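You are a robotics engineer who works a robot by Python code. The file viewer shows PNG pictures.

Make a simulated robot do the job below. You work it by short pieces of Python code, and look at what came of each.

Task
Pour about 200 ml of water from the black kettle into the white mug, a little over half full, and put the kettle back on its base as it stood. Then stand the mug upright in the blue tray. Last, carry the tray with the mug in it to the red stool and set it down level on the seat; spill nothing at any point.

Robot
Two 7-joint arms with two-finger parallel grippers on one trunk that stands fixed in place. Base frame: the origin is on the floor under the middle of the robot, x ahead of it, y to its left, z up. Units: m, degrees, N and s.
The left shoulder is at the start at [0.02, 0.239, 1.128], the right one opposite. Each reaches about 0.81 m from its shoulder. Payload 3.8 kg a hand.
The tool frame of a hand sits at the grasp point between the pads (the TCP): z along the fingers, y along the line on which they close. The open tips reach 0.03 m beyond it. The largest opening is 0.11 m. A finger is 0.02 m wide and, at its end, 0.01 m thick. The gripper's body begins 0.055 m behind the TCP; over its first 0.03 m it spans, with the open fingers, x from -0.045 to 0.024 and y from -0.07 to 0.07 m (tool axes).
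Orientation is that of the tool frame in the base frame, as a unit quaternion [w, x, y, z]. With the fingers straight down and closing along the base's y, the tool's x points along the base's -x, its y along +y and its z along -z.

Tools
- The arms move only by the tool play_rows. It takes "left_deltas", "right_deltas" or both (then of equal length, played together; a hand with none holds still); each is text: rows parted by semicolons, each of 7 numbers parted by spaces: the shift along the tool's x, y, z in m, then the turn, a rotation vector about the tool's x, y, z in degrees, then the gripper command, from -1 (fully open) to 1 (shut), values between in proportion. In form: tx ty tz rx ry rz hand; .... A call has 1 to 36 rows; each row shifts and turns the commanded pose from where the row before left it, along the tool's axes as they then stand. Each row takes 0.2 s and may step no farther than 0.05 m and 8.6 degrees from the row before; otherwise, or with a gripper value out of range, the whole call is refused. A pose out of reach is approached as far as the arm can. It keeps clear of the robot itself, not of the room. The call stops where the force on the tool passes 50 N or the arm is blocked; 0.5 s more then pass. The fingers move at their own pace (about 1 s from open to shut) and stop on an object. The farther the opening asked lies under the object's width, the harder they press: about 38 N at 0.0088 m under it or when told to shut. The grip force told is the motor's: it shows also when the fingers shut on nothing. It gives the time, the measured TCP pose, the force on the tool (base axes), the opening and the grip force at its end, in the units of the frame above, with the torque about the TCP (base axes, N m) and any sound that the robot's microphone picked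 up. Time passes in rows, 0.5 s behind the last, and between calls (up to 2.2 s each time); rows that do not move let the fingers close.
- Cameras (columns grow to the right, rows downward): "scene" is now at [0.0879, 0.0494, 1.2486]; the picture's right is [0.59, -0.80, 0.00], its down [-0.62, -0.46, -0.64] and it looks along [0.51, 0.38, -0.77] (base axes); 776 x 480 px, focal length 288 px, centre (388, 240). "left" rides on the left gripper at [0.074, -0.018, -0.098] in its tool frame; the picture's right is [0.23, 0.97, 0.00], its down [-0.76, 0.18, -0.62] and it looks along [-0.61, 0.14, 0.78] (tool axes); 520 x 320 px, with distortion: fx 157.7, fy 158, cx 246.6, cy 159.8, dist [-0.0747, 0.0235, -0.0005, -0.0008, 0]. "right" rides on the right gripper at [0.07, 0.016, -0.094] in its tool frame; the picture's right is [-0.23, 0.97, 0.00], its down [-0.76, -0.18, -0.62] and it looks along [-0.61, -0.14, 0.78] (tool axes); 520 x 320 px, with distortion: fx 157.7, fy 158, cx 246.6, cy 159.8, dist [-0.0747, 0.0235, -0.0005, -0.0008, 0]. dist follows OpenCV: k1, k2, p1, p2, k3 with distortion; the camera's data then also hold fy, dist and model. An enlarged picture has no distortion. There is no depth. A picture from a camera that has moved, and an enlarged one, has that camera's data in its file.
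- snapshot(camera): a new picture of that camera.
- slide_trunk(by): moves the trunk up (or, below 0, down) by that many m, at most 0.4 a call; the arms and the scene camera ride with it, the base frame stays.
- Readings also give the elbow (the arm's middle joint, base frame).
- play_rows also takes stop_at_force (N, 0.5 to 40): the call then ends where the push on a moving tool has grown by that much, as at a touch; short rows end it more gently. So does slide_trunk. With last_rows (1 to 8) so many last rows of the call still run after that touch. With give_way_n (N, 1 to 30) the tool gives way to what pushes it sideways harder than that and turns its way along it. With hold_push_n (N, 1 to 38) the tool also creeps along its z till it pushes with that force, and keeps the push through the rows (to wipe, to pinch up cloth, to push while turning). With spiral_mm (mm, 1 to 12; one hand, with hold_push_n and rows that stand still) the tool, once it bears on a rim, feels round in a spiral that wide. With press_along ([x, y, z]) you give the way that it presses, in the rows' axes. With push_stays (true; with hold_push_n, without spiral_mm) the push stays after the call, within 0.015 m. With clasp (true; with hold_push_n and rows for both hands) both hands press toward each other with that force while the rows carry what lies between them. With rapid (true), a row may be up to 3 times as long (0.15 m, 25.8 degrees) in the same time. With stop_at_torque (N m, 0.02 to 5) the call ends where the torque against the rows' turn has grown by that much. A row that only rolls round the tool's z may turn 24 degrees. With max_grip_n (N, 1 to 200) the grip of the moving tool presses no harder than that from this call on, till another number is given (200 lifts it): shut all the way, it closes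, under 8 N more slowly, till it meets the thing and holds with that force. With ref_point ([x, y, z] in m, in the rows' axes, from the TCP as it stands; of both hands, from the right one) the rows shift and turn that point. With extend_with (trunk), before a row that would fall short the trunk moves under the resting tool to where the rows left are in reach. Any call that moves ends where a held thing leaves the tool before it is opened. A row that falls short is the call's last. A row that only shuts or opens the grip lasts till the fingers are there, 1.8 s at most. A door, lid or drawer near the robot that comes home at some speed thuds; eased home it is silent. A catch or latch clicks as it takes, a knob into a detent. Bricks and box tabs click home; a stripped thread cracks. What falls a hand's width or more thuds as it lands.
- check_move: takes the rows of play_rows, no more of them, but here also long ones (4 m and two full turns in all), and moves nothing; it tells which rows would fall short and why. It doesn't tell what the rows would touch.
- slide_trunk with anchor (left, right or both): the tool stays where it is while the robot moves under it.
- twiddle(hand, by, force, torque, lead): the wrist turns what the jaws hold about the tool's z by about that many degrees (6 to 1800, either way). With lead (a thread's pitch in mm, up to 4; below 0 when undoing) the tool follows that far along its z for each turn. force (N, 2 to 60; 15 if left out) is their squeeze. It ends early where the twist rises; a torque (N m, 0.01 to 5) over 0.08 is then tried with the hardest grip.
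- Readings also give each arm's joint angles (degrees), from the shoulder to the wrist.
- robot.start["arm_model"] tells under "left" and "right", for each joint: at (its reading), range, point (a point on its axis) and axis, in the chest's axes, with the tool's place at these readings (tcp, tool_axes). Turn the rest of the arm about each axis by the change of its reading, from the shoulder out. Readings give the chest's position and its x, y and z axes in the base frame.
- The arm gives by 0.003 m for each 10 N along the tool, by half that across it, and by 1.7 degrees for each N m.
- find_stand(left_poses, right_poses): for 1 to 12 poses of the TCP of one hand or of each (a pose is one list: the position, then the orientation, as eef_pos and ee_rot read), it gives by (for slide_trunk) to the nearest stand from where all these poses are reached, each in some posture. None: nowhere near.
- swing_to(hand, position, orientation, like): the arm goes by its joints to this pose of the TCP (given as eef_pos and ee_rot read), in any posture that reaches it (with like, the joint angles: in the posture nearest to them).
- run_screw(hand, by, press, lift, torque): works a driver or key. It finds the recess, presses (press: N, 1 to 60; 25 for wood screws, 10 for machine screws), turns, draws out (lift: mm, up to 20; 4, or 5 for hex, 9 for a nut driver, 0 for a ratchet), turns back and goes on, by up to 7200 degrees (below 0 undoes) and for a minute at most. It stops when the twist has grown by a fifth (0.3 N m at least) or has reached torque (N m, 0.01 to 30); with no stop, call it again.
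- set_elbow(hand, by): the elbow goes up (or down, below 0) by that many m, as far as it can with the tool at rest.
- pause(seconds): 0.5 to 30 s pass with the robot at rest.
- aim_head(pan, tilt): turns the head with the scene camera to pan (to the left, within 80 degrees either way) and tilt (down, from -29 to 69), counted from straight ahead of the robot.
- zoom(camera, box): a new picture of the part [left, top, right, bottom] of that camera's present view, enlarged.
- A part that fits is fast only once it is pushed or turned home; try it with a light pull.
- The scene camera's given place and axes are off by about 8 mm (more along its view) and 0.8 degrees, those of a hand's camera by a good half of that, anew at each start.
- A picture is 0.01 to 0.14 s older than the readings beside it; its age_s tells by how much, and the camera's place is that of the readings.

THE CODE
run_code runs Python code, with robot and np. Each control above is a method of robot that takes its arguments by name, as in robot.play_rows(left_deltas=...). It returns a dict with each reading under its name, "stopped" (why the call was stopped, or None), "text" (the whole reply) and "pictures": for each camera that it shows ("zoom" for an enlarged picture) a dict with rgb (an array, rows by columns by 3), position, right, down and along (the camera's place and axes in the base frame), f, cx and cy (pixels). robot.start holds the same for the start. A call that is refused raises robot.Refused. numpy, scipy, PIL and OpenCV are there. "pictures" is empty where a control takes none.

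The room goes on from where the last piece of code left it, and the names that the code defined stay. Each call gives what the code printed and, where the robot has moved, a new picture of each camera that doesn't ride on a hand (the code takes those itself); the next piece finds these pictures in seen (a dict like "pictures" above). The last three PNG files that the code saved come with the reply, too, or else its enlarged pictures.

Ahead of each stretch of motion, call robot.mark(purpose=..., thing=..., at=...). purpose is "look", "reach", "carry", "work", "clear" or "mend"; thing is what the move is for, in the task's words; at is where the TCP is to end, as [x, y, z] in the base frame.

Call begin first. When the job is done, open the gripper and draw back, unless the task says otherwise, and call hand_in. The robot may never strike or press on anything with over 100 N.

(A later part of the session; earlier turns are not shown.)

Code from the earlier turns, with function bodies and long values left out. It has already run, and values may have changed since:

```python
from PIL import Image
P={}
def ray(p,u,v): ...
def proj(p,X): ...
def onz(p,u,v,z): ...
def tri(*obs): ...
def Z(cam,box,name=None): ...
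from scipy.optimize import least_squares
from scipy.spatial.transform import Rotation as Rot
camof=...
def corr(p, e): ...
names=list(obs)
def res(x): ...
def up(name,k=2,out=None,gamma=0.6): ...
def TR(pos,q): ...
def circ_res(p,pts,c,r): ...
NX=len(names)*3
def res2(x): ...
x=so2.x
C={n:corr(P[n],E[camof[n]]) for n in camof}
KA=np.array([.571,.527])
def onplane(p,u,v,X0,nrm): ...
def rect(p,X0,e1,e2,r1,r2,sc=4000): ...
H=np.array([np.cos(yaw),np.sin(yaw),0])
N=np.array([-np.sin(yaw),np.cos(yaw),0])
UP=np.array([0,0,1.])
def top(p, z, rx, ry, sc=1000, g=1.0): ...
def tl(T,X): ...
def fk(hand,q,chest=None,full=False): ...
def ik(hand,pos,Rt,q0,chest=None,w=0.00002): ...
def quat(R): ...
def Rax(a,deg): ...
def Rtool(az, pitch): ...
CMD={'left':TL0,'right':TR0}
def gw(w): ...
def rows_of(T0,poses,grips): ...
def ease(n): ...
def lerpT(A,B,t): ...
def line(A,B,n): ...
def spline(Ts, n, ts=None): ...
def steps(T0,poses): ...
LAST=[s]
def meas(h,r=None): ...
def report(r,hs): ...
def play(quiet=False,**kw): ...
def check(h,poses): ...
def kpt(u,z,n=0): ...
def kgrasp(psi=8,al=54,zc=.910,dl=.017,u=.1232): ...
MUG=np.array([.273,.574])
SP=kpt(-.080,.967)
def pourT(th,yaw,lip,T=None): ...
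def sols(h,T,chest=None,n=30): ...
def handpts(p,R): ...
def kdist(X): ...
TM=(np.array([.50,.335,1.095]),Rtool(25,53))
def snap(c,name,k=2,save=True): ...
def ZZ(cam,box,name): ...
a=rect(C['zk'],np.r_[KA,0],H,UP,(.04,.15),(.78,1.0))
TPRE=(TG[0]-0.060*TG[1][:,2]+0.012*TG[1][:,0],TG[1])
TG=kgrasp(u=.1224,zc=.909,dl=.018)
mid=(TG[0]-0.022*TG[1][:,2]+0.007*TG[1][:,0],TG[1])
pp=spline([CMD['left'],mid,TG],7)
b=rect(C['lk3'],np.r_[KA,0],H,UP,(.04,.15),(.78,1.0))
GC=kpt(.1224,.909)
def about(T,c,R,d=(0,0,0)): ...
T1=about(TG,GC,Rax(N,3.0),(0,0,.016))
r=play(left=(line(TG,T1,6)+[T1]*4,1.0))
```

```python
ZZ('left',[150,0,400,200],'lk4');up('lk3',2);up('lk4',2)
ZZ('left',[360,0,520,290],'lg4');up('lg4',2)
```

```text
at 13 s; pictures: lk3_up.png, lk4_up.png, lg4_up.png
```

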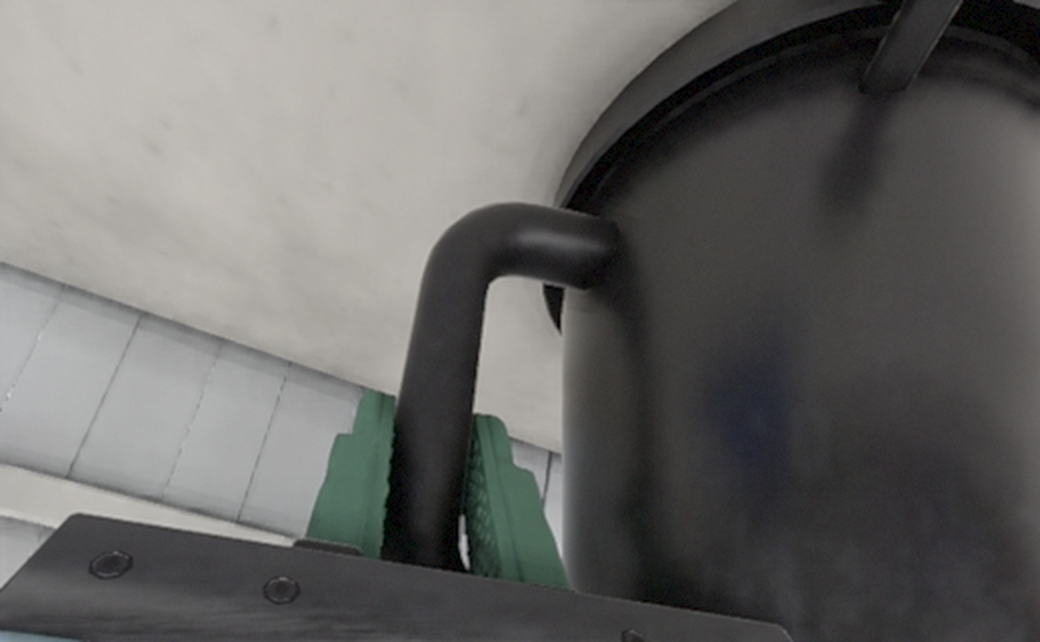

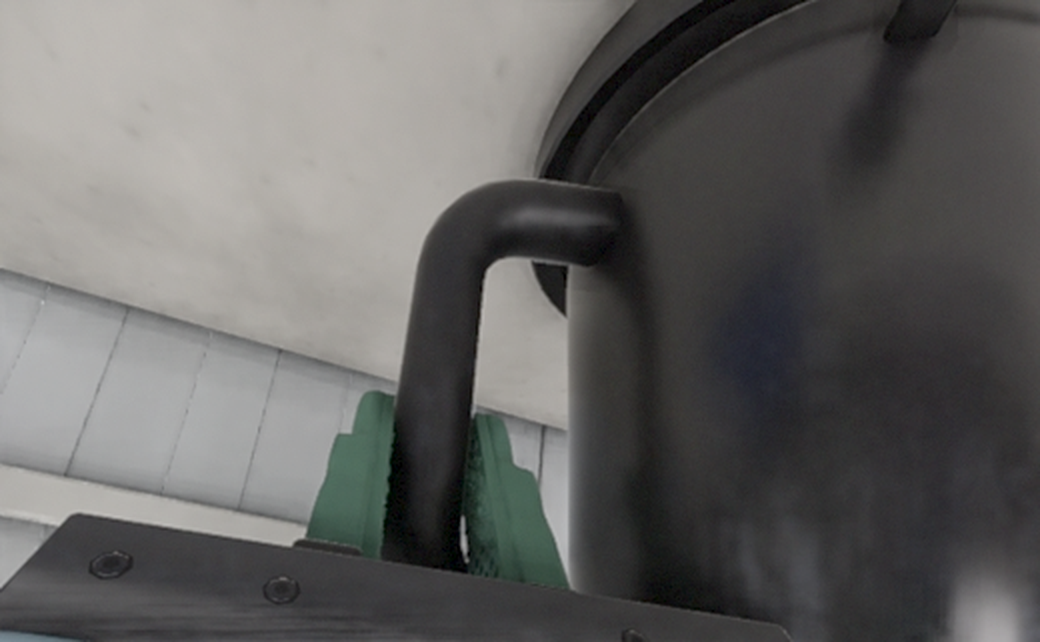

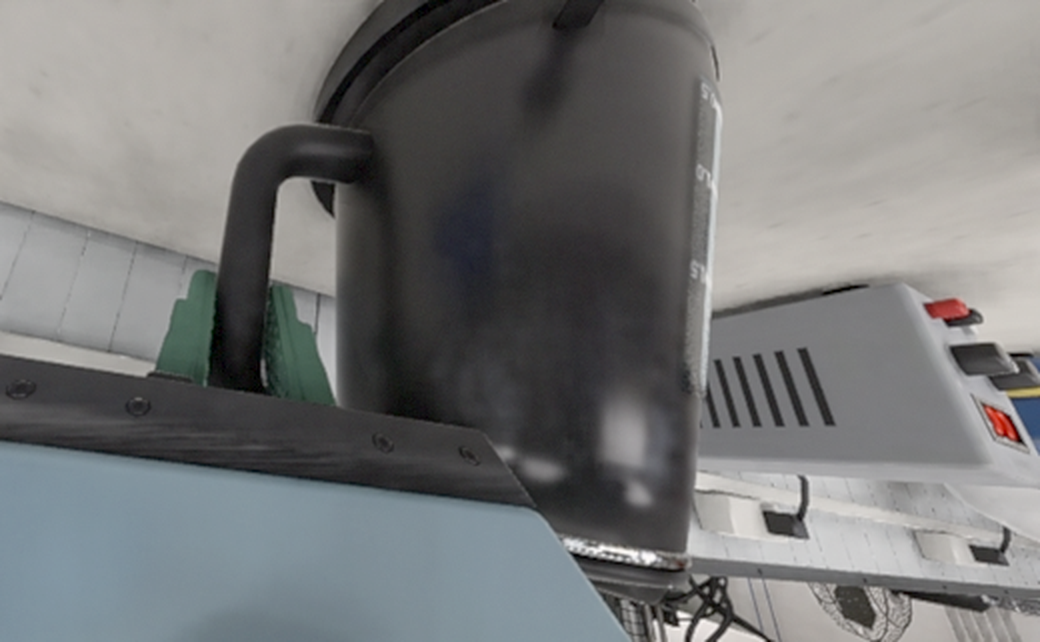

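```python
KO=np.r_[KA,0.0]
def kloc(X): X=np.array(X)-KO;return np.array([X@H,X@N,X[2]])
D=dict(zip(names,x[18:18+NX].reshape(-1,3)))
for k in('g05','g10','g15','gtop','lev1','lev2'): print(k,kloc(D[k]),np.hypot(*kloc(D[k])[:2]))
def rK(z): return 0.0795+(0.060-0.0795)*(z-.785)/(.967-.785)
hc=np.array([(.060,.9497),(.095,.9525),(.106,.951),(.115,.945),(.1205,.936),(.1222,.927),(.1266,.848),(.126,.837),(.121,.826),(.112,.819),(.10,.815),(.077,.8095)])
tt=np.r_[0,np.cumsum(np.linalg.norm(np.diff(hc,axis=0),axis=1))];ti=np.linspace(0,tt[-1],400)
HC=np.array([kpt(u,z) for u,z in zip(np.interp(ti,tt,hc[:,0]),np.interp(ti,tt,hc[:,1]))])
zs_=np.linspace(.775,.965,200);AX=np.array([kpt(0,z) for z in zs_])
an=np.linspace(0,2*np.pi,1500);RIM=KO+np.stack([.0596*np.cos(an),.0596*np.sin(an),.967+0*an],1)
def dray(o,d,X): return np.linalg.norm(np.cross(X-o,d),axis=1)
def kres(R,t,ob):
    # kettle pose: X -> R (X-GC) + GC + t
    out=[]
    for kind,n,u,v,*ex in ob:
        o,d=ray(C[n],u,v);o=R.T@(o-GC-t)+GC;d=R.T@d
        w=1/(0.0005 if camof[n]=='l' else 0.0008)
        if kind=='p':
            e=np.cross(ex[0]-o,d);out+=list(e*w)
        elif kind=='h': out.append((dray(o,d,HC).min()-.0112)*w)
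        elif kind=='b': out.append((dray(o,d,AX)-rK(zs_)).min()*w)
        elif kind=='r': out.append(dray(o,d,RIM).min()*w*.5)
    return np.array(out)
def kfit(ob,R0=np.eye(3),t0=np.zeros(3)):
    f=lambda y:np.r_[kres(Rot.from_rotvec(y[3:]).as_matrix()@R0,t0+y[:3],ob),y[:3]/.02,y[3:]/.2]
    r=least_squares(f,np.zeros(6),x_scale=[.001]*3+[.01]*3,diff_step=None)
    R=Rot.from_rotvec(r.x[3:]).as_matrix()@R0;t=t0+r.x[:3]
    sd=np.sqrt(np.diag(np.linalg.inv(r.jac.T@r.jac)))
    B=np.stack([H,N,UP]);print('t (h,n,z) mm',np.round(B@t*1000,1),'rot (h,n,z) deg',np.round(np.degrees(B@Rot.from_matrix(R).as_rotvec()),2),'rms',round(np.sqrt(np.mean(r.fun**2)),2),'sd',np.round(sd[:3]*1000,1),np.round(np.degrees(sd[3:]),2))
    return R,t
def oncone(n,u,v,extra=0):
    o,d=ray(C[n],u,v);L=np.linspace(.02,1,20000);X=o+L[:,None]*d
    i=np.argmax(np.linalg.norm(X[:,:2]-KA,axis=1)<rK(X[:,2])+extra);return X[i]
F={'g05':oncone('zk3',322,332,.001),'g10':oncone('zk3',318,280,.001),'g15':oncone('zk3',313,217,.001),'gtop':oncone('zk3',306,144,.001),
 's1':oncone('lk3',861/2,90/2),'s2':oncone('lk3',903/2,90/2)}
F['lev1']=onz(C['zk3'],468,398,.791);F['lev2']=onz(C['zk3'],503,379,.792)
for k in F: print(k,kloc(F[k]))
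ob3=[('p','zk3',u,v,F[k]) for k,u,v in[('g05',322,332),('g10',318,280),('g15',313,217),('gtop',306,144),('lev1',468,398),('lev2',503,379)]]+[('p','lk3',861/2,45,F['s1']),('p','lk3',903/2,45,F['s2'])]
ob3+=[('h','lk3',u/2,v/2) for u,v in[(402,385),(420,295),(455,222),(510,203),(570,211),(473,400),(484,310),(520,276),(570,286)]]+[('b','lk3',563/2,225),('b','l3',902/2,150),('b','l3',900/2,240)]
ob3+=[('b','zk3',201,80),('b','zk3',214,250),('b','zk3',473,120),('b','zk3',483,210),('h','zk3',553,150),('h','zk3',593,150),('h','zk3',515,219),('h','zk3',525,258)]
K3=kfit(ob3)
ob4=[('p','zk4',u,v,F[k]) for k,u,v in[('g05',318,304),('g10',313,247),('g15',310,179),('gtop',302,99),('lev1',469,371),('lev2',505,350)]]+[('p','lk4',884/2,19,F['s1']),('p','lk4',934/2,18.5,F['s2'])]
ob4+=[('h','lk4',u/2,v/2) for u,v in[(399,385),(415,280),(450,205),(510,181),(570,184),(474,400),(482,295),(520,257),(570,264)]]+[('b','lk4',569/2,225),('b','lg4',708/2,160),('b','lg4',692/2,250)]
ob4+=[('b','zk4',193,50),('b','zk4',207,250),('b','zk4',471,80),('b','zk4',481,190),('h','zk4',552,130),('h','zk4',592,130),('h','zk4',515,199),('h','zk4',525,238)]
K4=kfit(ob4)
```

```text
g05 [-0.0183 -0.0747  0.8112] 0.07689642669873015
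g10 [-0.0172 -0.0702  0.8416] 0.0722585104440568
g15 [-0.0159 -0.068   0.8761] 0.06985361993252437
gtop [-0.0158 -0.0702  0.9174] 0.07200918493155463
lev1 [ 0.0569 -0.1138  0.7913] 0.1271728234513035
lev2 [ 0.0767 -0.1032  0.7938] 0.1285749557612308
g05 [-0.0184 -0.0754  0.812 ]
g10 [-0.0172 -0.0723  0.8423]
g15 [-0.0159 -0.0688  0.8767]
gtop [-0.0151 -0.065   0.9136]
s1 [ 0.0431 -0.0661  0.7905]
s2 [ 0.0346 -0.0708  0.7913]
lev1 [ 0.0566 -0.1129  0.791 ]
lev2 [ 0.0769 -0.1001  0.792 ]
t (h,n,z) mm [ 1.  -2.1  0.2] rot (h,n,z) deg [0.62 0.7  0.37] rms 1.25 sd [0.4 0.5 0.6] [0.29 0.21 0.25]
t (h,n,z) mm [-1.2 -2.2 17.4] rot (h,n,z) deg [-3.72  1.35  1.83] rms 1.51 sd [0.4 0.5 0.6] [0.28 0.21 0.25]
at 13 s; pictures: none, as the robot has not moved
```

```python
print('left only');kfit([o for o in ob3 if camof[o[1]]=='l']);kfit([o for o in ob4 if camof[o[1]]=='l'])
print('scene only');kfit([o for o in ob3 if camof[o[1]]=='s']);kfit([o for o in ob4 if camof[o[1]]=='s'])
for n in('zk3','zk4','lk3','lk4'): print(n,P[n]['position'],P[n]['along'],P[n]['right'])
r=robot.zoom(camera='left',box=[150,0,400,200]);print(r['text'][:200]);P['lk4b']=r['pictures']['zoom']
d=np.abs(P['lk4b']['rgb'].astype(int)-P['lk4']['rgb']).max(2);print(d.max(),d.mean())
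Image.fromarray(np.clip(d*4,0,255).astype(np.uint8)).save('d.png')
```

```text
left only
t (h,n,z) mm [ 2.3  0.9 -5.7] rot (h,n,z) deg [1.25 3.13 2.24] rms 1.1 sd [0.8 0.7 1.3] [0.56 0.36 0.46]
t (h,n,z) mm [-1.2  0.  11.9] rot (h,n,z) deg [-3.    3.51  3.06] rms 1.27 sd [0.7 0.7 1.3] [0.56 0.38 0.47]
scene only
t (h,n,z) mm [ 0.5 -5.3  3.1] rot (h,n,z) deg [-0.02  0.03 -0.26] rms 0.6 sd [1.4 1.4 1.4] [0.5  0.36 0.34]
t (h,n,z) mm [-0.3 -2.3 17.5] rot (h,n,z) deg [-4.37  0.74  0.97] rms 0.8 sd [1.4 1.4 1.4] [0.47 0.35 0.32]
zk3 [0.0879 0.0492 1.2502] [ 0.5111  0.3774 -0.7722] [ 0.5939 -0.8045 -0.0001]
zk4 [0.0887 0.0504 1.25  ] [ 0.5105  0.3766 -0.773 ] [ 0.5939 -0.8045  0.0003]
lk3 [0.5901 0.3299 0.9551] [ 0.4914  0.8204 -0.2924] [-0.8702  0.4489 -0.203 ]
lk4 [0.5904 0.3301 0.9696] [ 0.4784  0.832  -0.2809] [-0.878   0.4581 -0.1384]
1.52 times; it has an f, cx and cy of its own
18 6.618745506829619
at 13 s; pictures: d.png
```

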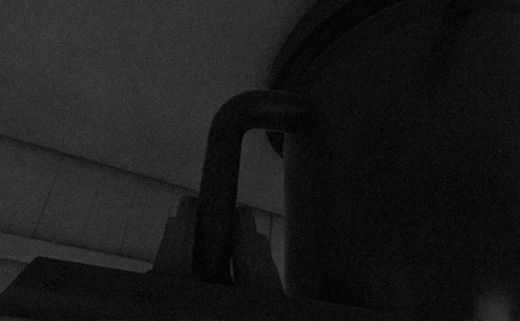

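```python
zz=np.linspace(.783,.967,200);rr=rK(zz)-.003
def vol(th,ulip=-.080):
    t=np.tan(np.radians(th));um=ulip+(.967-zz)/t;c=np.clip(um/rr,-1,1)
    return np.trapezoid(rr**2*(np.pi-np.arccos(c)+c*np.sqrt(1-c*c)),zz)*1e6
print([(t,round(vol(t)),round(vol(t,-.058))) for t in(30,40,45,50,55,60,65,70,75,80,85)])
# kettle-in-hand: K maps start-world kettle points to present world
def Kof(R,t): return (GC+t-R@GC,R)
def mul(A,B): return (A[0]+A[1]@B[0],A[1]@B[1])
def inv(A): return (-A[1].T@A[0],A[1].T)
Kn=Kof(Rot.from_rotvec(np.radians(-4.3*H+.6*N+1.2*UP)).as_matrix(),-.001*H-.001*N+.0145*UP)
HK=mul(inv(meas('left')),Kn)   # hand -> kettle
def Kpour(th,yaw,lip,roll=0):
    R=Rax(UP,yaw)@Rax(N,-th)@Rax(H,roll);return (np.array(lip)-R@SP,R)
def hand(K): return mul(K,inv(HK))
BOT=np.array([kpt(.079*np.cos(a),.772,.079*np.sin(a)) for a in np.linspace(0,6.28,40)])
WALL=np.array([kpt(rK(z)*np.cos(a),z,rK(z)*np.sin(a)) for a in np.linspace(0,6.28,40) for z in np.linspace(.775,.967,30)]+[SP,kpt(-.072,.952)])
def clear(T):
    K=mul(T,HK);B=BOT@K[1].T+K[0];W=WALL@K[1].T+K[0]
    def cyl(X,c,r,zt):
        a=np.linalg.norm(X[:,:2]-c,axis=1)-r;b=X[:,2]-zt
        return np.where((a>0)&(b>0),np.hypot(a,b),np.maximum(a,b)).min()
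    return dict(lip=K[1]@SP+K[0],low=round(B[:,2].min()-.755,3),base=round(cyl(W,KA,.09,.782),3),mug=round(cyl(W,MUG,.04,.853),3))
YW=10;Hy=Rax(UP,YW)@H;Ny=Rax(UP,YW)@N
T2=(CMD['left'][0]+[0,0,.04],CMD['left'][1])
T3=hand(Kpour(14,5,np.r_[.40,.585,1.015],-3))
T4=hand(Kpour(40,YW,np.r_[MUG+.02*Hy[:2],.945],0))
pp=spline([CMD['left'],T2,T3,T4],26,ts=[0,.16,.58,1]);print(steps(CMD['left'],pp))
for T in pp[::2]+[pp[-1]]: print(T[0],clear(T))
ex=[hand(Kpour(th,YW,np.r_[MUG+.008*Hy[:2],z])) for th,z in[(55,.9),(70,.88),(85,.875)]]
print([clear(T) for T in ex])
print(check('left',pp+ex))
```

```text
[(30, 2076, 2226), (40, 1796, 2030), (45, 1609, 1901), (50, 1371, 1736), (55, 1095, 1518), (60, 833, 1266), (65, 599, 1019), (70, 397, 788), (75, 229, 576), (80, 100, 386), (85, 19, 221)]
(np.float64(0.01872001248412698), np.float64(3.1352591884404086))
[0.6508 0.4327 0.936 ] {'lip': array([0.515 , 0.5845, 0.9868]), 'low': np.float64(0.031), 'base': np.float64(0.006), 'mug': np.float64(0.172)}
[0.6508 0.4327 0.9455] {'lip': array([0.515 , 0.5845, 0.9963]), 'low': np.float64(0.04), 'base': np.float64(0.016), 'mug': np.float64(0.172)}
[0.6508 0.4327 0.9617] {'lip': array([0.515 , 0.5845, 1.0126]), 'low': np.float64(0.056), 'base': np.float64(0.032), 'mug': np.float64(0.172)}
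[0.6505 0.4328 0.9775] {'lip': array([0.5146, 0.5845, 1.0282]), 'low': np.float64(0.072), 'base': np.float64(0.048), 'mug': np.float64(0.171)}
[0.638  0.4336 0.9905] {'lip': array([0.4998, 0.5851, 1.0353]), 'low': np.float64(0.082), 'base': np.float64(0.057), 'mug': np.float64(0.162)}
[0.6097 0.4355 1.0021] {'lip': array([0.4666, 0.586 , 1.0327]), 'low': np.float64(0.082), 'base': np.float64(0.058), 'mug': np.float64(0.142)}
[0.5738 0.4378 1.0117] {'lip': array([0.4255, 0.586 , 1.023 ]), 'low': np.float64(0.076), 'base': np.float64(0.053), 'mug': np.float64(0.119)}
[0.5422 0.4397 1.0197] {'lip': array([0.3903, 0.5843, 1.0115]), 'low': np.float64(0.069), 'base': np.float64(0.05), 'mug': np.float64(0.101)}
[0.5135 0.4413 1.0265] {'lip': array([0.3596, 0.581 , 0.9974]), 'low': np.float64(0.061), 'base': np.float64(0.048), 'mug': np.float64(0.087)}
[0.4868 0.4427 1.0319] {'lip': array([0.3329, 0.5761, 0.9812]), 'low': np.float64(0.054), 'base': np.float64(0.047), 'mug': np.float64(0.075)}
[0.4639 0.4439 1.0355] {'lip': array([0.3119, 0.5706, 0.9655]), 'low': np.float64(0.047), 'base': np.float64(0.047), 'mug': np.float64(0.065)}
[0.4468 0.4447 1.0377] {'lip': array([0.2975, 0.5656, 0.953 ]), 'low': np.float64(0.044), 'base': np.float64(0.048), 'mug': np.float64(0.059)}
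[0.4373 0.4451 1.0386] {'lip': array([0.29  , 0.5625, 0.946 ]), 'low': np.float64(0.042), 'base': np.float64(0.049), 'mug': np.float64(0.055)}
[0.4361 0.4452 1.0387] {'lip': array([0.2891, 0.5621, 0.945 ]), 'low': np.float64(0.041), 'base': np.float64(0.049), 'mug': np.float64(0.055)}
[{'lip': array([0.2794, 0.5692, 0.9   ]), 'low': np.float64(0.034), 'base': np.float64(0.04), 'mug': np.float64(0.035)}, {'lip': array([0.2794, 0.5692, 0.88  ]), 'low': np.float64(0.059), 'base': np.float64(0.054), 'mug': np.float64(0.027)}, {'lip': array([0.2794, 0.5692, 0.875 ]), 'low': np.float64(0.104), 'base': np.float64(0.09), 'mug': np.float64(0.022)}]
every row is in reach
at 13 s; pictures: scene
```

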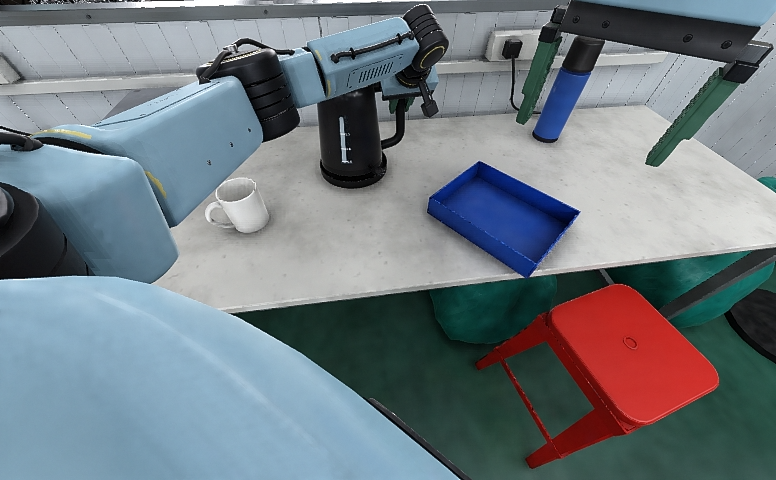

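```python
robot.mark(purpose='carry',thing='black kettle',at=[float(v) for v in T4[0]])
r=play(left=(pp+[T4]*4,1.0));print(r.get('left_mean force'))
snap('left','l5');ZZ('left',[150,0,400,200],'lk5');ZZ('scene',[190,90,390,250],'zk5');up('lk5',2);up('zk5',2)
```

```text
t 20.1 stopped None
left pos [0.4364 0.4445 1.0385] dev mm [ 0.3 -0.7 -0.2] dev deg [-0.14 -0.07 -0.11] F [-0.6, 0.1, -14.4] T [-0.34, -0.45, -0.01] w 0.0229 g 37.9 q [66.8, 90.5, -61.0, 129.4, 48.4, -68.0, 122.2] elb [0.0481, 0.5609, 1.1304]
[-0.04, -0.22, -13.8]
at 20 s; pictures: scene, l5_up.png, lk5_up.png, zk5_up.png
```

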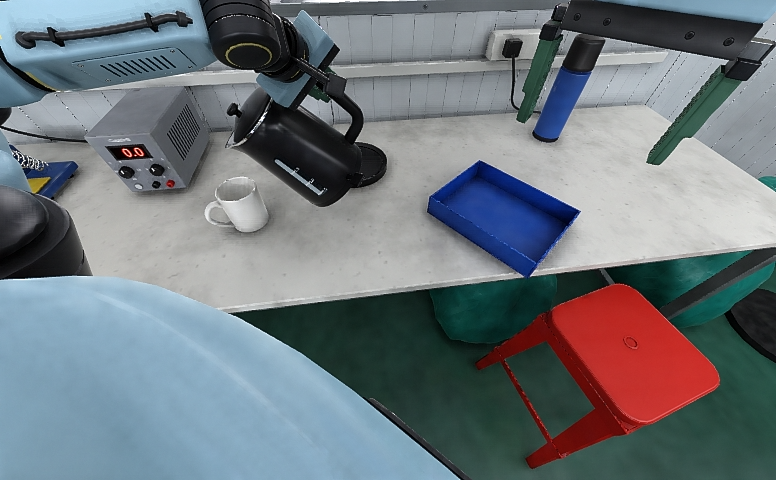

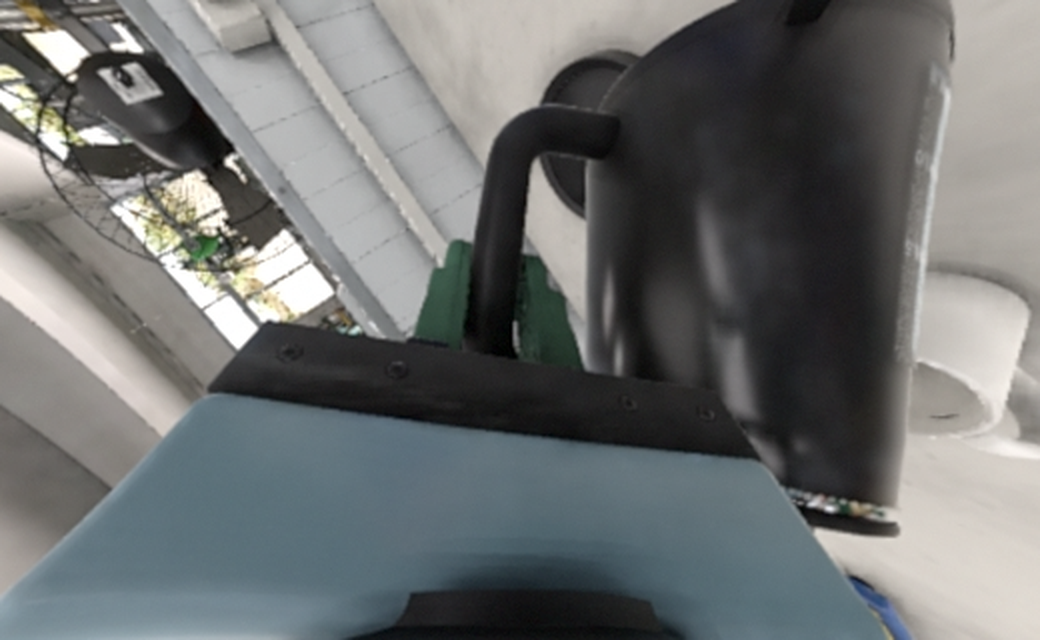

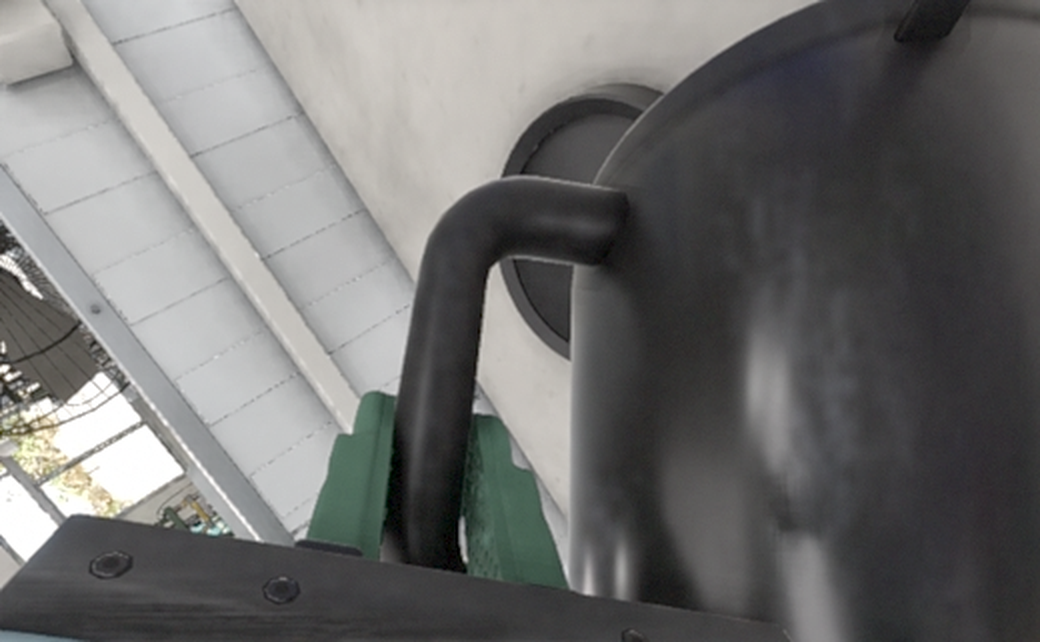

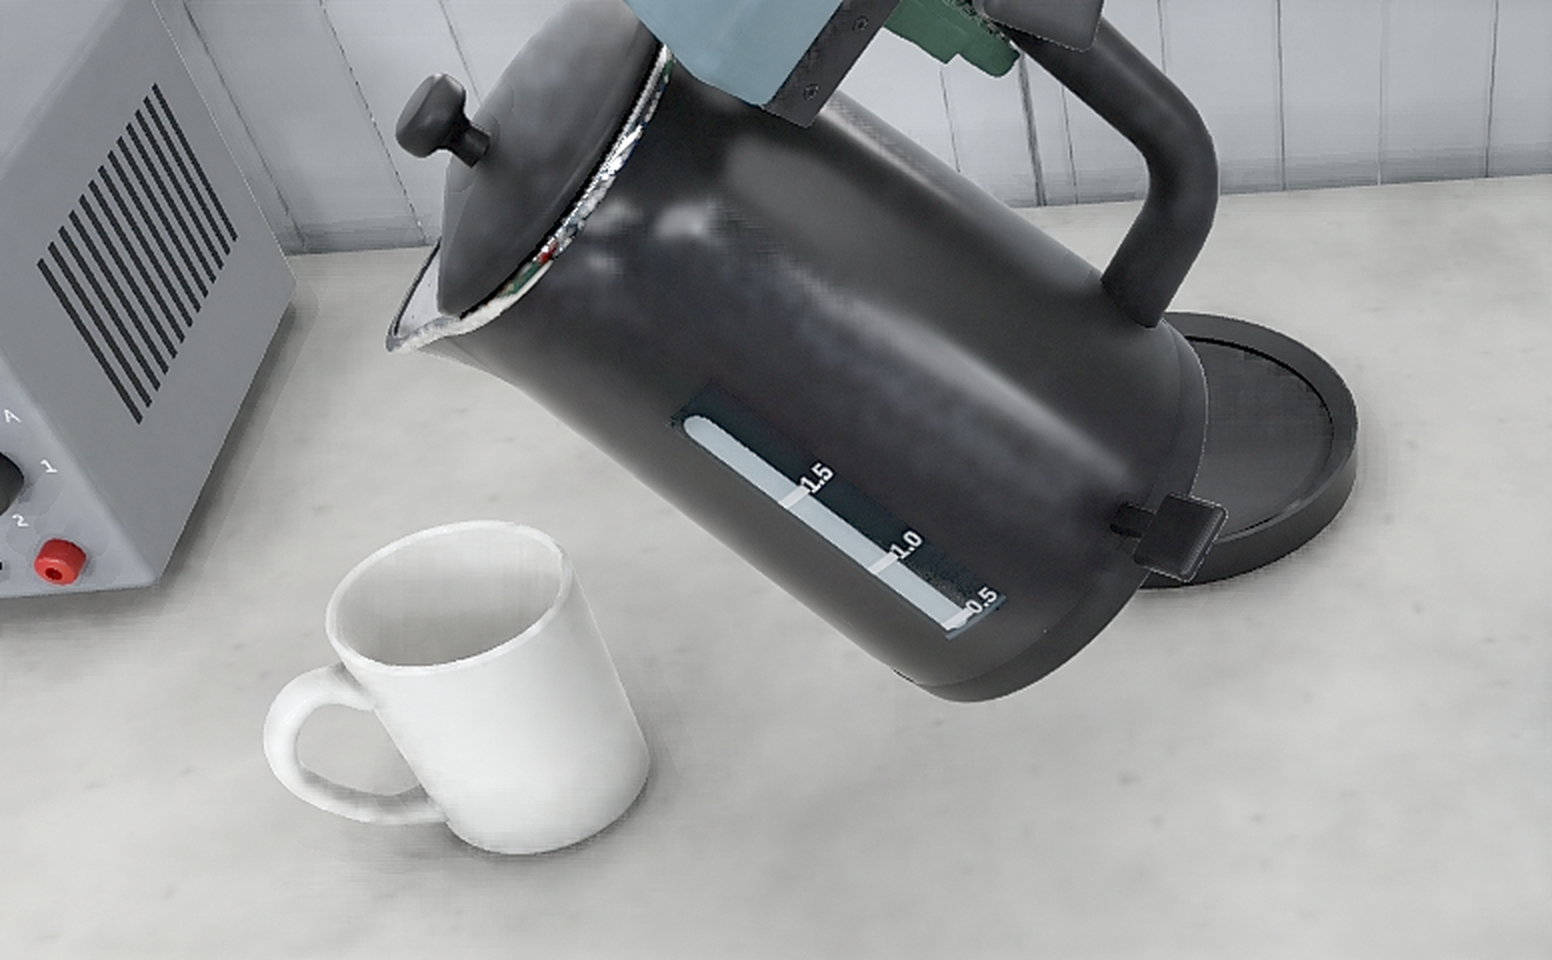

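```python
def Rt_of(K): return K[1],K[0]+K[1]@GC-GC
Kp=mul(meas('left'),HK)
for k in F:
    print(k,proj(C['zk5'],Kp[1]@F[k]+Kp[0])*2)
print('lip',proj(C['zk5'],Kp[1]@SP+Kp[0])*2)
ob5=[('p','zk5',u/2,v/2,F[k]) for k,u,v in[('g05',953,621),('g10',881,566),('g15',793,500),('gtop',686,420),('lev1',1189,581),('lev2',1228,511)]]+[('p','zk5',387/2,349/2,SP+[0,0,0]-.001*H)]
ob5+=[('p','lk5',895/2,39/2,F['s1']),('p','lk5',946/2,39/2,F['s2'])]
ob5+=[('h','lk5',u/2,v/2) for u,v in[(400,385),(417,280),(452,204),(510,177),(570,180),(474,400),(484,295),(520,256),(570,263)]]+[('b','lk5',573/2,225),('b','l5',932/2,100),('b','l5',902/2,230)]
ob5+=[('b','zk5',u/2,v/2) for u,v in[(600,449),(850,638),(900,142),(1080,266)]]+[('h','zk5',u/2,v/2) for u,v in[(1140,48),(1100,112),(1218,185),(1147,185),(1185,275)]]
K5=Kof(*kfit(ob5,*Rt_of(Kp)));print('lip',K5[1]@SP+K5[0],'pred',Kp[1]@SP+Kp[0]);print(np.degrees(Rot.from_matrix(K5[1]@Kp[1].T).as_rotvec())@np.stack([Hy,Ny,UP],1))
K5s=Kof(*kfit([o for o in ob5 if o[1]=='zk5'],*Rt_of(Kp)));print('lip',K5s[1]@SP+K5s[0]);print(np.degrees(Rot.from_matrix(K5s[1]@Kp[1].T).as_rotvec())@np.stack([Hy,Ny,UP],1))
pts=[(326,622),(345,575),(410,535),(490,520),(550,535),(572,572),(550,622),(480,662),(410,676),(350,662)]
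print(least_squares(lambda y:circ_res(C['zk5'],np.array(pts)/2,np.r_[y[:2],.8533],y[2]),[.27,.57,.04]).x)
print(least_squares(lambda y:circ_res(C['l5'],[(1007/2,400/2),(990/2,425/2),(950/2,437/2),(915/2,435/2),(960/2,372/2),(925/2,360/2)],np.r_[y[:2],.8533],.04),[.27,.57]).x)
```

```text
g05 [[970.3309 618.9532]]
g10 [[896.8461 565.4617]]
g15 [[806.5105 500.0087]]
gtop [[699.2267 424.1788]]
s1 [[1141.4753  512.1223]]
s2 [[1124.6427  536.5616]]
lev1 [[1201.8454  574.4067]]
lev2 [[1236.854  504.213]]
lip [[403.4697 349.4135]]
t (h,n,z) mm [-151.3 -146.4  120.5] rot (h,n,z) deg [  3.02 -38.36  10.01] rms 1.68 sd [0.6 0.5 0.4] [0.28 0.28 0.22]
lip [0.2876 0.5617 0.9491] pred [0.2898 0.5615 0.9443]
[-0.3636  1.7159  0.3546]
t (h,n,z) mm [-152.8 -148.6  121.9] rot (h,n,z) deg [  2.34 -39.26   9.36] rms 1.1 sd [1.1 1.  1. ] [0.51 0.35 0.39]
lip [0.2872 0.5623 0.9477]
[-0.8439  0.8749 -0.4733]
[0.273  0.5745 0.0401]
[0.2756 0.5724]
at 20 s; pictures: none, as the robot has not moved
```

```python
Km=lerpT(K5,K5s,.5);Km=(Km[0]+((K5[1]@SP+K5[0])+(K5s[1]@SP+K5s[0]))/2-(Km[1]@SP+Km[0]),Km[1])
HK0=HK;HK=mul(inv(meas('left')),Km)
MUG=np.array([.2733,.574])
def PT(th): return hand(Kpour(th,YW,np.r_[MUG+.009*Hy[:2],max(.876,.755+.025+.195*np.cos(np.radians(th)))]))
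pp=spline([CMD['left'],PT(48),PT(56)],12);print(steps(CMD['left'],pp),[clear(T) for T in pp[3::4]])
print(check('left',pp+[PT(t) for t in range(58,86,2)]))
robot.mark(purpose='work',thing='pour water from the black kettle into the white mug',at=[float(v) for v in PT(70)[0]])
r=robot.pause(seconds=3);W0=[r['left_mean force'][2] if 'left_mean force' in r else r['left_wrist_force'][2]];print({k:v for k,v in r.items() if 'force' in k or 'torque' in k})
r=play(left=(pp+[pp[-1]]*6,1.0));print(r.get('left_mean force'))
def look(i):
    ZZ('scene',[195,150,290,240],'zm%d'%i);ZZ('left',[400,100,520,260],'lm%d'%i);up('zm%d'%i,1,gamma=1.2);up('lm%d'%i,2,gamma=1.0)
look(6)
```

```text
(np.float64(0.005577907912047333), np.float64(2.157155607343164)) [{'lip': array([0.2831, 0.5662, 0.9295]), 'low': np.float64(0.032), 'base': np.float64(0.044), 'mug': np.float64(0.044)}, {'lip': array([0.28  , 0.5692, 0.9012]), 'low': np.float64(0.025), 'base': np.float64(0.036), 'mug': np.float64(0.032)}, {'lip': array([0.2805, 0.5686, 0.889 ]), 'low': np.float64(0.026), 'base': np.float64(0.033), 'mug': np.float64(0.028)}]
every row is in reach
{'left_wrist_force': [0.7, 0.0, -13.9], 'left_mean force': [-0.03, 0.13, -13.75], 'left_ft_torque': [-0.36, -0.42, 0.0], 'left_grip_force': 37.9, 'right_wrist_force': [-0.3, -0.2, -0.5], 'right_mean force': [0.08, 0.01, -0.09], 'right_ft_torque': [-0.03, 0.01, -0.02], 'right_grip_force': 0.2}
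t 26.7 stopped None
left pos [0.4009 0.4716 1.0292] dev mm [-0.2  0.1 -1.8] dev deg [-0.14 -0.06  0.12] F [0.9, -0.1, -14.0] T [-0.02, -0.02, -0.01] w 0.0229 g 37.5 q [66.1, 107.2, -73.2, 134.7, 31.9, -40.4, 144.2] elb [-0.0395, 0.5567, 1.1621]
[-0.05, 0.23, -13.7]
at 27 s; pictures: scene, zm6_up.png, lm6_up.png
```

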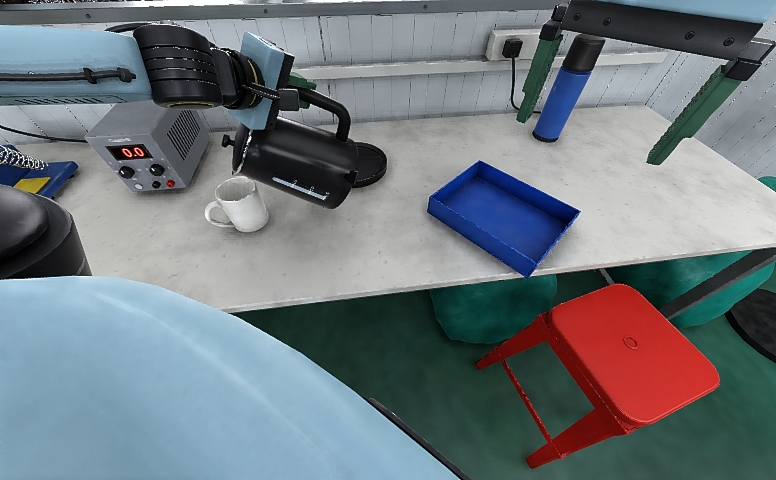

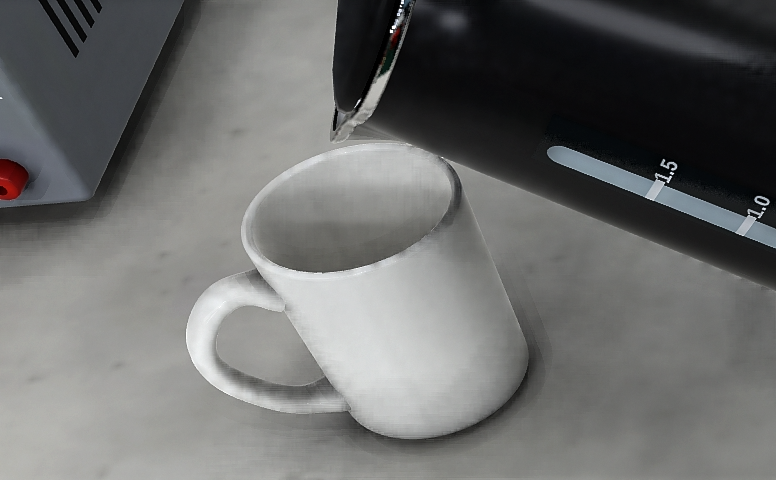

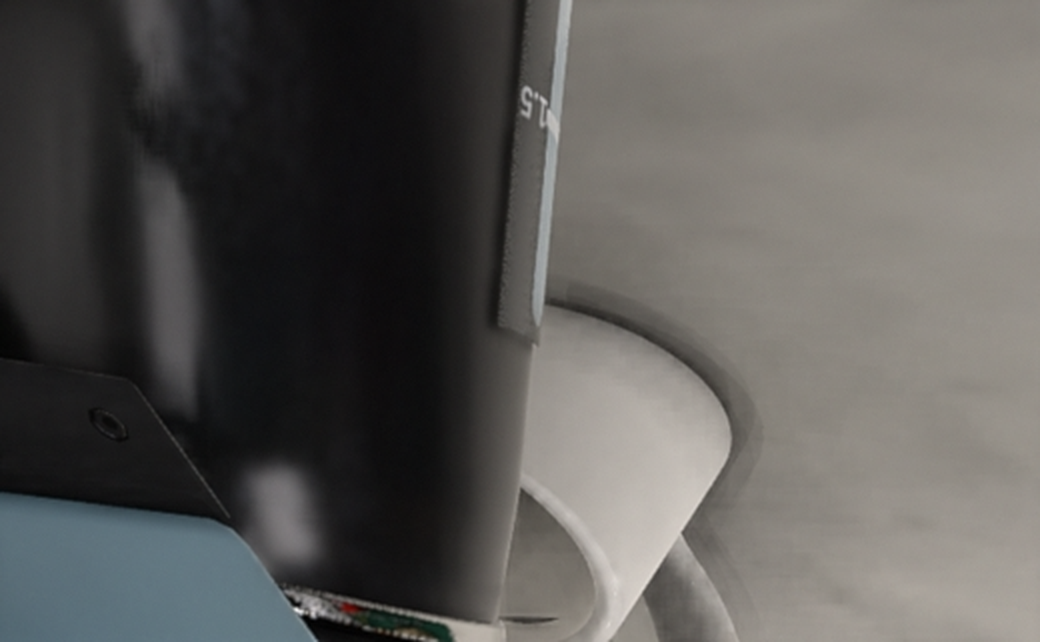

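```python
Kp=mul(meas('left'),HK);print(proj(C['zm6'],Kp[1]@SP+Kp[0]),Kp[1]@SP+Kp[0],[proj(C['zm6'],Kp[1]@F[k]+Kp[0]) for k in('g15','g10','gtop')])
TH=56.;LOG=[]
def tilt(th,nm=2,hold=4):
    global TH
    pp=[PT(TH+(th-TH)*t) for t in np.arange(1,nm+1)/nm]
    r=play(left=(pp+[pp[-1]]*hold,1.0),quiet=True);TH=th
    m=r.get('left_mean force');LOG.append((r['clock'],th,m[2] if m else None))
    snd=[l for l in r['text'].split('\n') if 'sound' in l.lower() or 'hear' in l.lower()]
    print('t',r['clock'],'th',th,'meanF',m,'T',r['left_ft_torque'],'stop',r['stopped'],'dev',np.round((meas('left')[0]-CMD['left'][0])*1000,1),'q7',r['left_joint angles'][6],snd)
    return r
r=tilt(59,3,4);look(7)
```

```text
[[342.9563 133.8129]] [0.2803 0.5682 0.8869] [array([[664.4505, 189.868 ]]), array([[756.6888, 225.5168]]), array([[557.597 , 149.7859]])]
t 28.2 th 59 meanF [-0.01, -0.09, -13.96] T [0.0, 0.08, -0.04] stop None dev [-0.5 -1.4 -1.4] q7 148.2 []
at 28 s; pictures: scene, zm7_up.png, lm7_up.png
```

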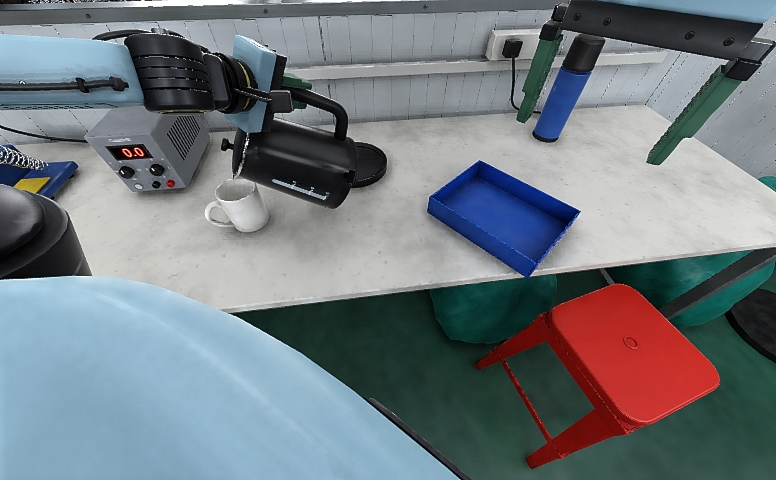

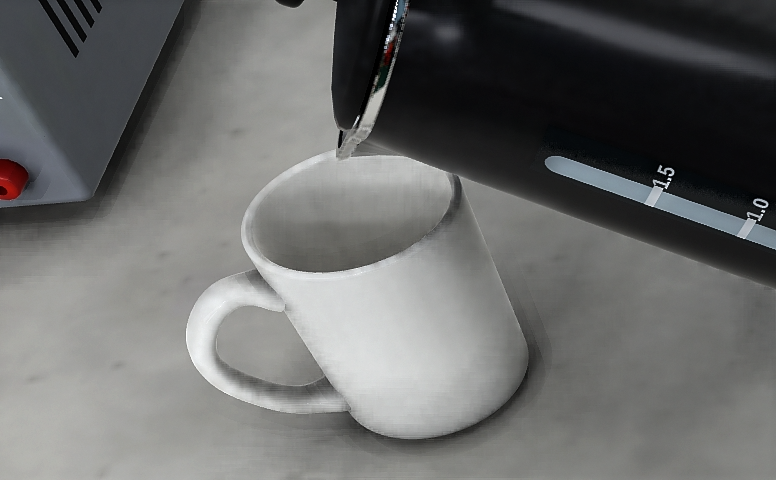

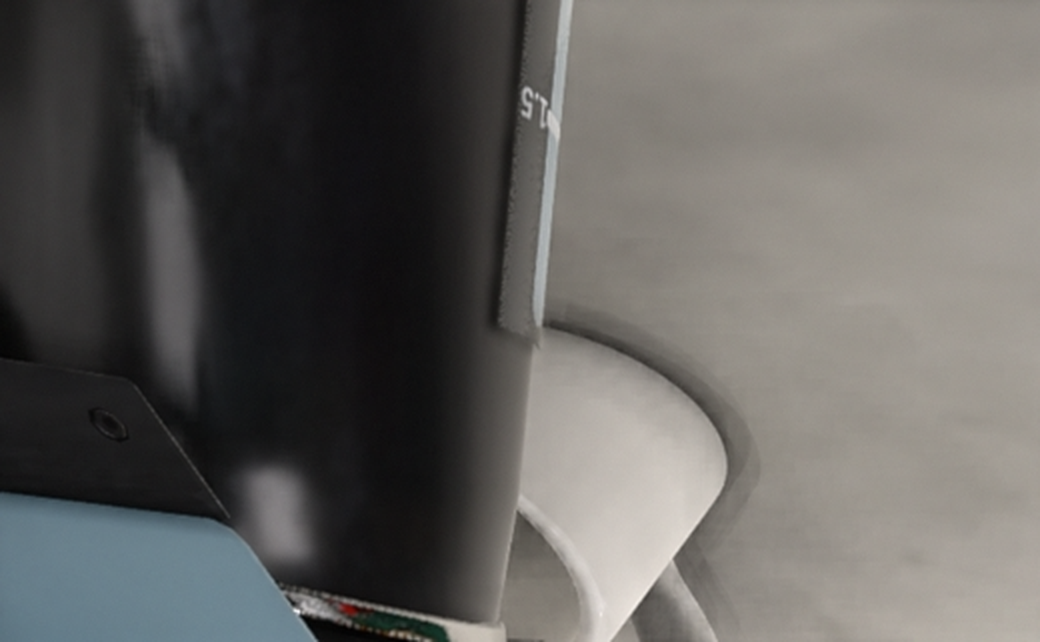

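```python
def PT(th): return hand(Kpour(th,YW,np.r_[MUG+.012*Hy[:2],max(.878,.755+.025+.195*np.cos(np.radians(th)))]))
def look(i):
    ZZ('scene',[195,150,290,240],'zm%d'%i);up('zm%d'%i,1,gamma=1.2)
r=tilt(62,3,4);look(8)
```

```text
t 30.2 th 62 meanF [0.01, -0.26, -13.84] T [0.07, 0.16, 0.02] stop None dev [-0.6 -0.7 -2. ] q7 152.0 []
at 31 s; pictures: scene, zm8_up.png
```

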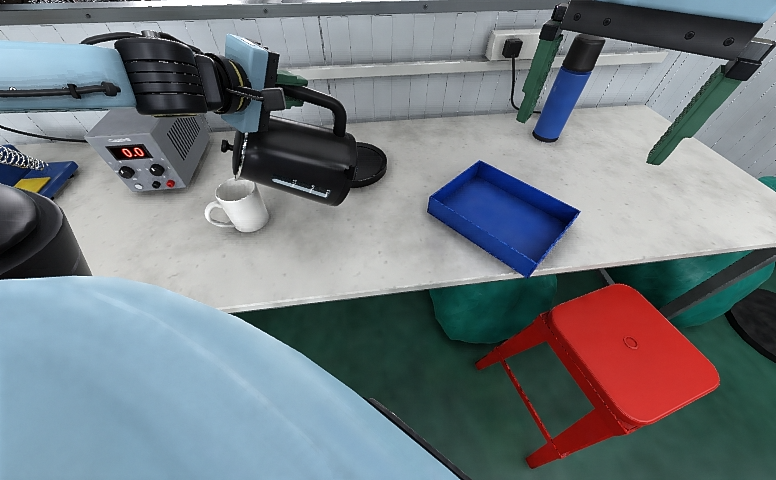

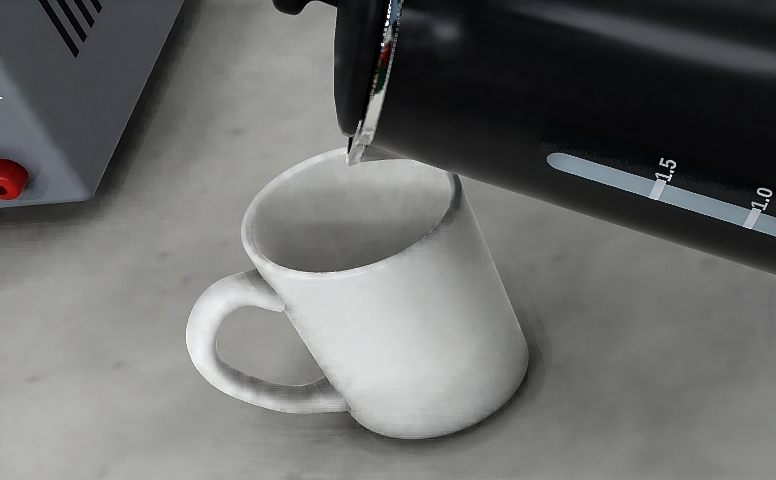

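```python
r=tilt(65,3,4);look(9)
```

```text
t 33.5 th 65 meanF [-0.27, -0.4, -13.97] T [0.11, 0.19, -0.04] stop None dev [ 1.1 -1.6  0.9] q7 154.5 []
at 34 s; pictures: scene, zm9_up.png
```

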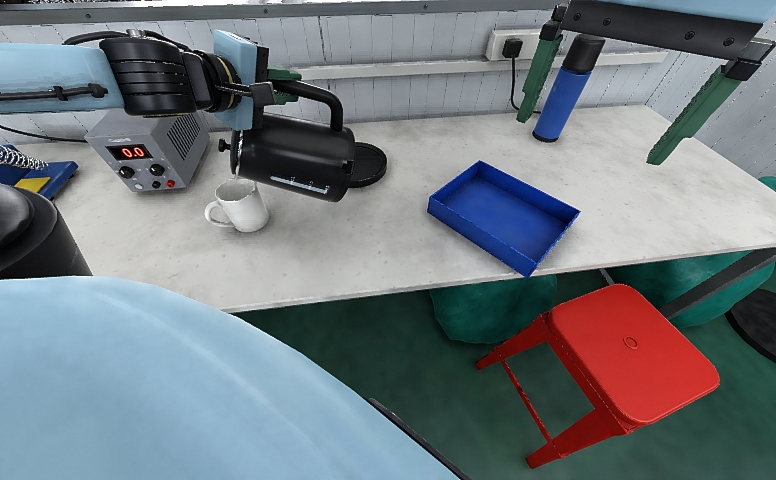

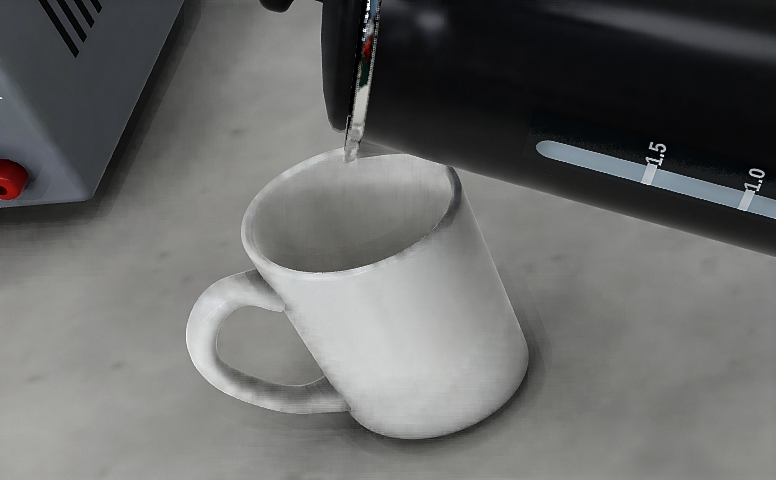

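```python
r=tilt(68,3,4);look(10)
```

```text
t 35.7 th 68 meanF [0.22, -0.12, -13.68] T [0.16, 0.3, 0.01] stop None dev [-0.5 -1.9  0.1] q7 156.5 []
at 36 s; pictures: scene, zm10_up.png
```

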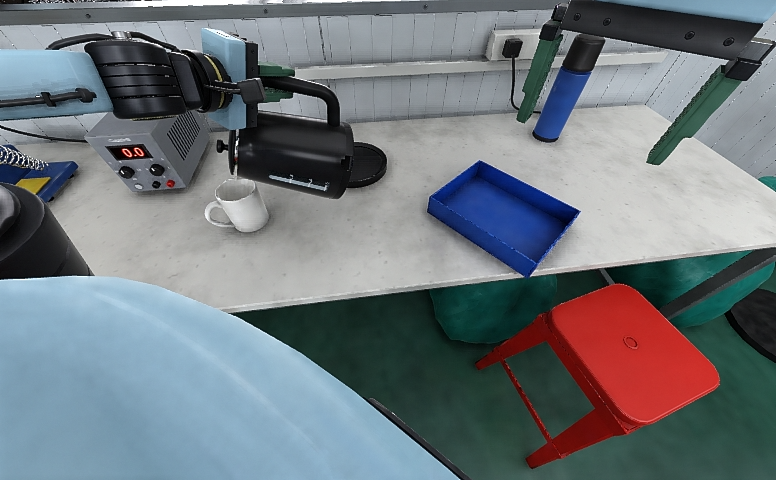

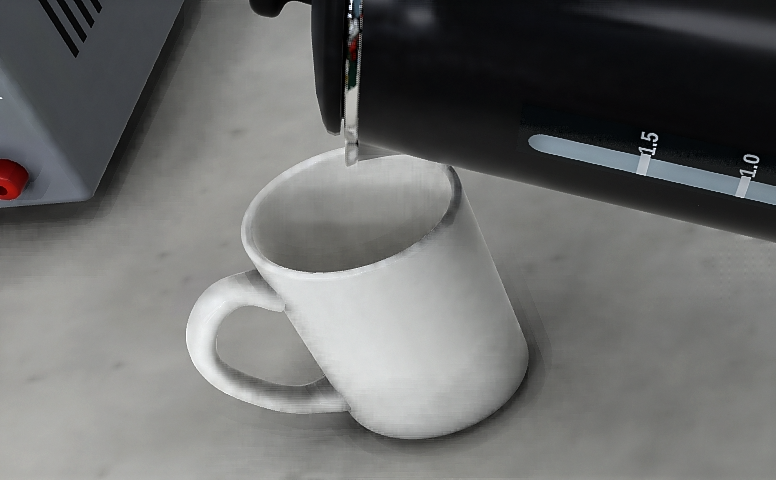

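```python
r=tilt(71,3,4);look(11)
```

```text
t 37.9 th 71 meanF [-0.32, 0.06, -14.13] T [0.29, 0.34, -0.01] stop None dev [ 1.2 -0.6 -0.5] q7 154.9 []
at 38 s; pictures: scene, zm11_up.png
```

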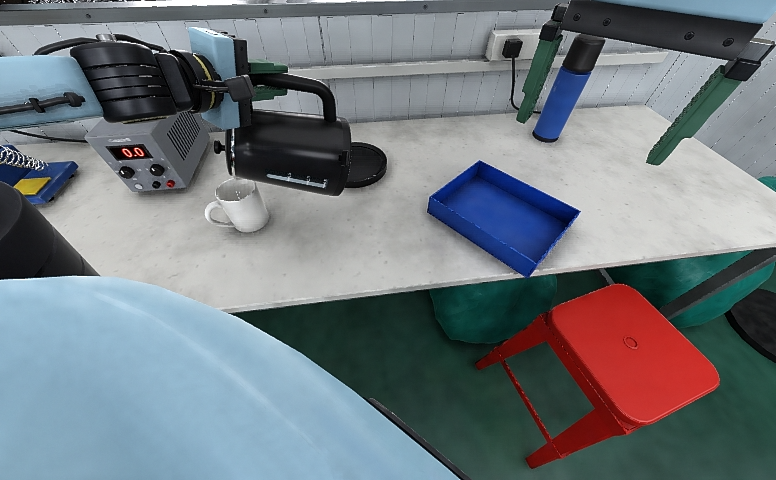

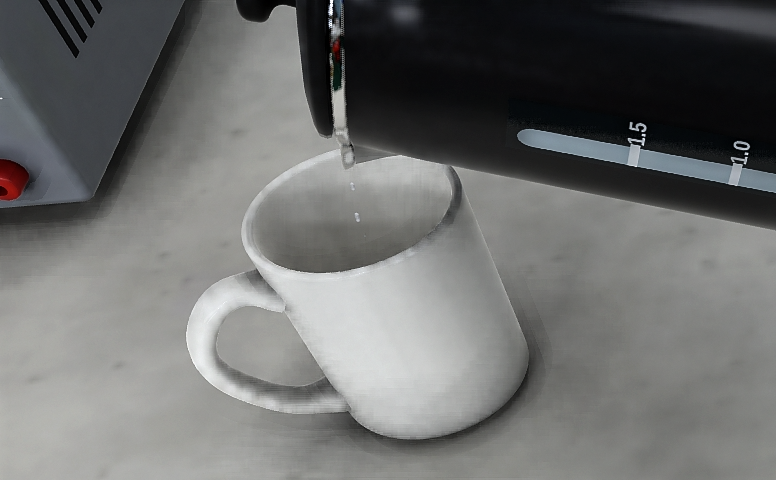

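```python
W0=13.81
def weigh(sec):
    r=robot.pause(seconds=sec);LAST[0]=r;m=r['left_mean force'];LOG.append((r['clock'],TH,m[2]))
    print('t',r['clock'],'F',m,'poured',round((W0+m[2])/9.81*1000));return (W0+m[2])/9.81*1000
r=tilt(74.5,4,4);look(12)
for i in range(3):
    v=weigh(1)
    if v>170: tilt(69,2,3);break
look(13)
```

```text
t 40.9 th 74.5 meanF [0.12, -0.1, -13.7] T [0.29, 0.46, -0.03] stop None dev [-0.2  0.7 -0.6] q7 155.0 []
t 42.7 F [0.25, 0.35, -13.27] poured 55
t 44.0 F [0.16, -0.23, -13.54] poured 28
t 45.1 F [-0.12, -0.01, -13.21] poured 61
at 46 s; pictures: scene, zm12_up.png, zm13_up.png
```

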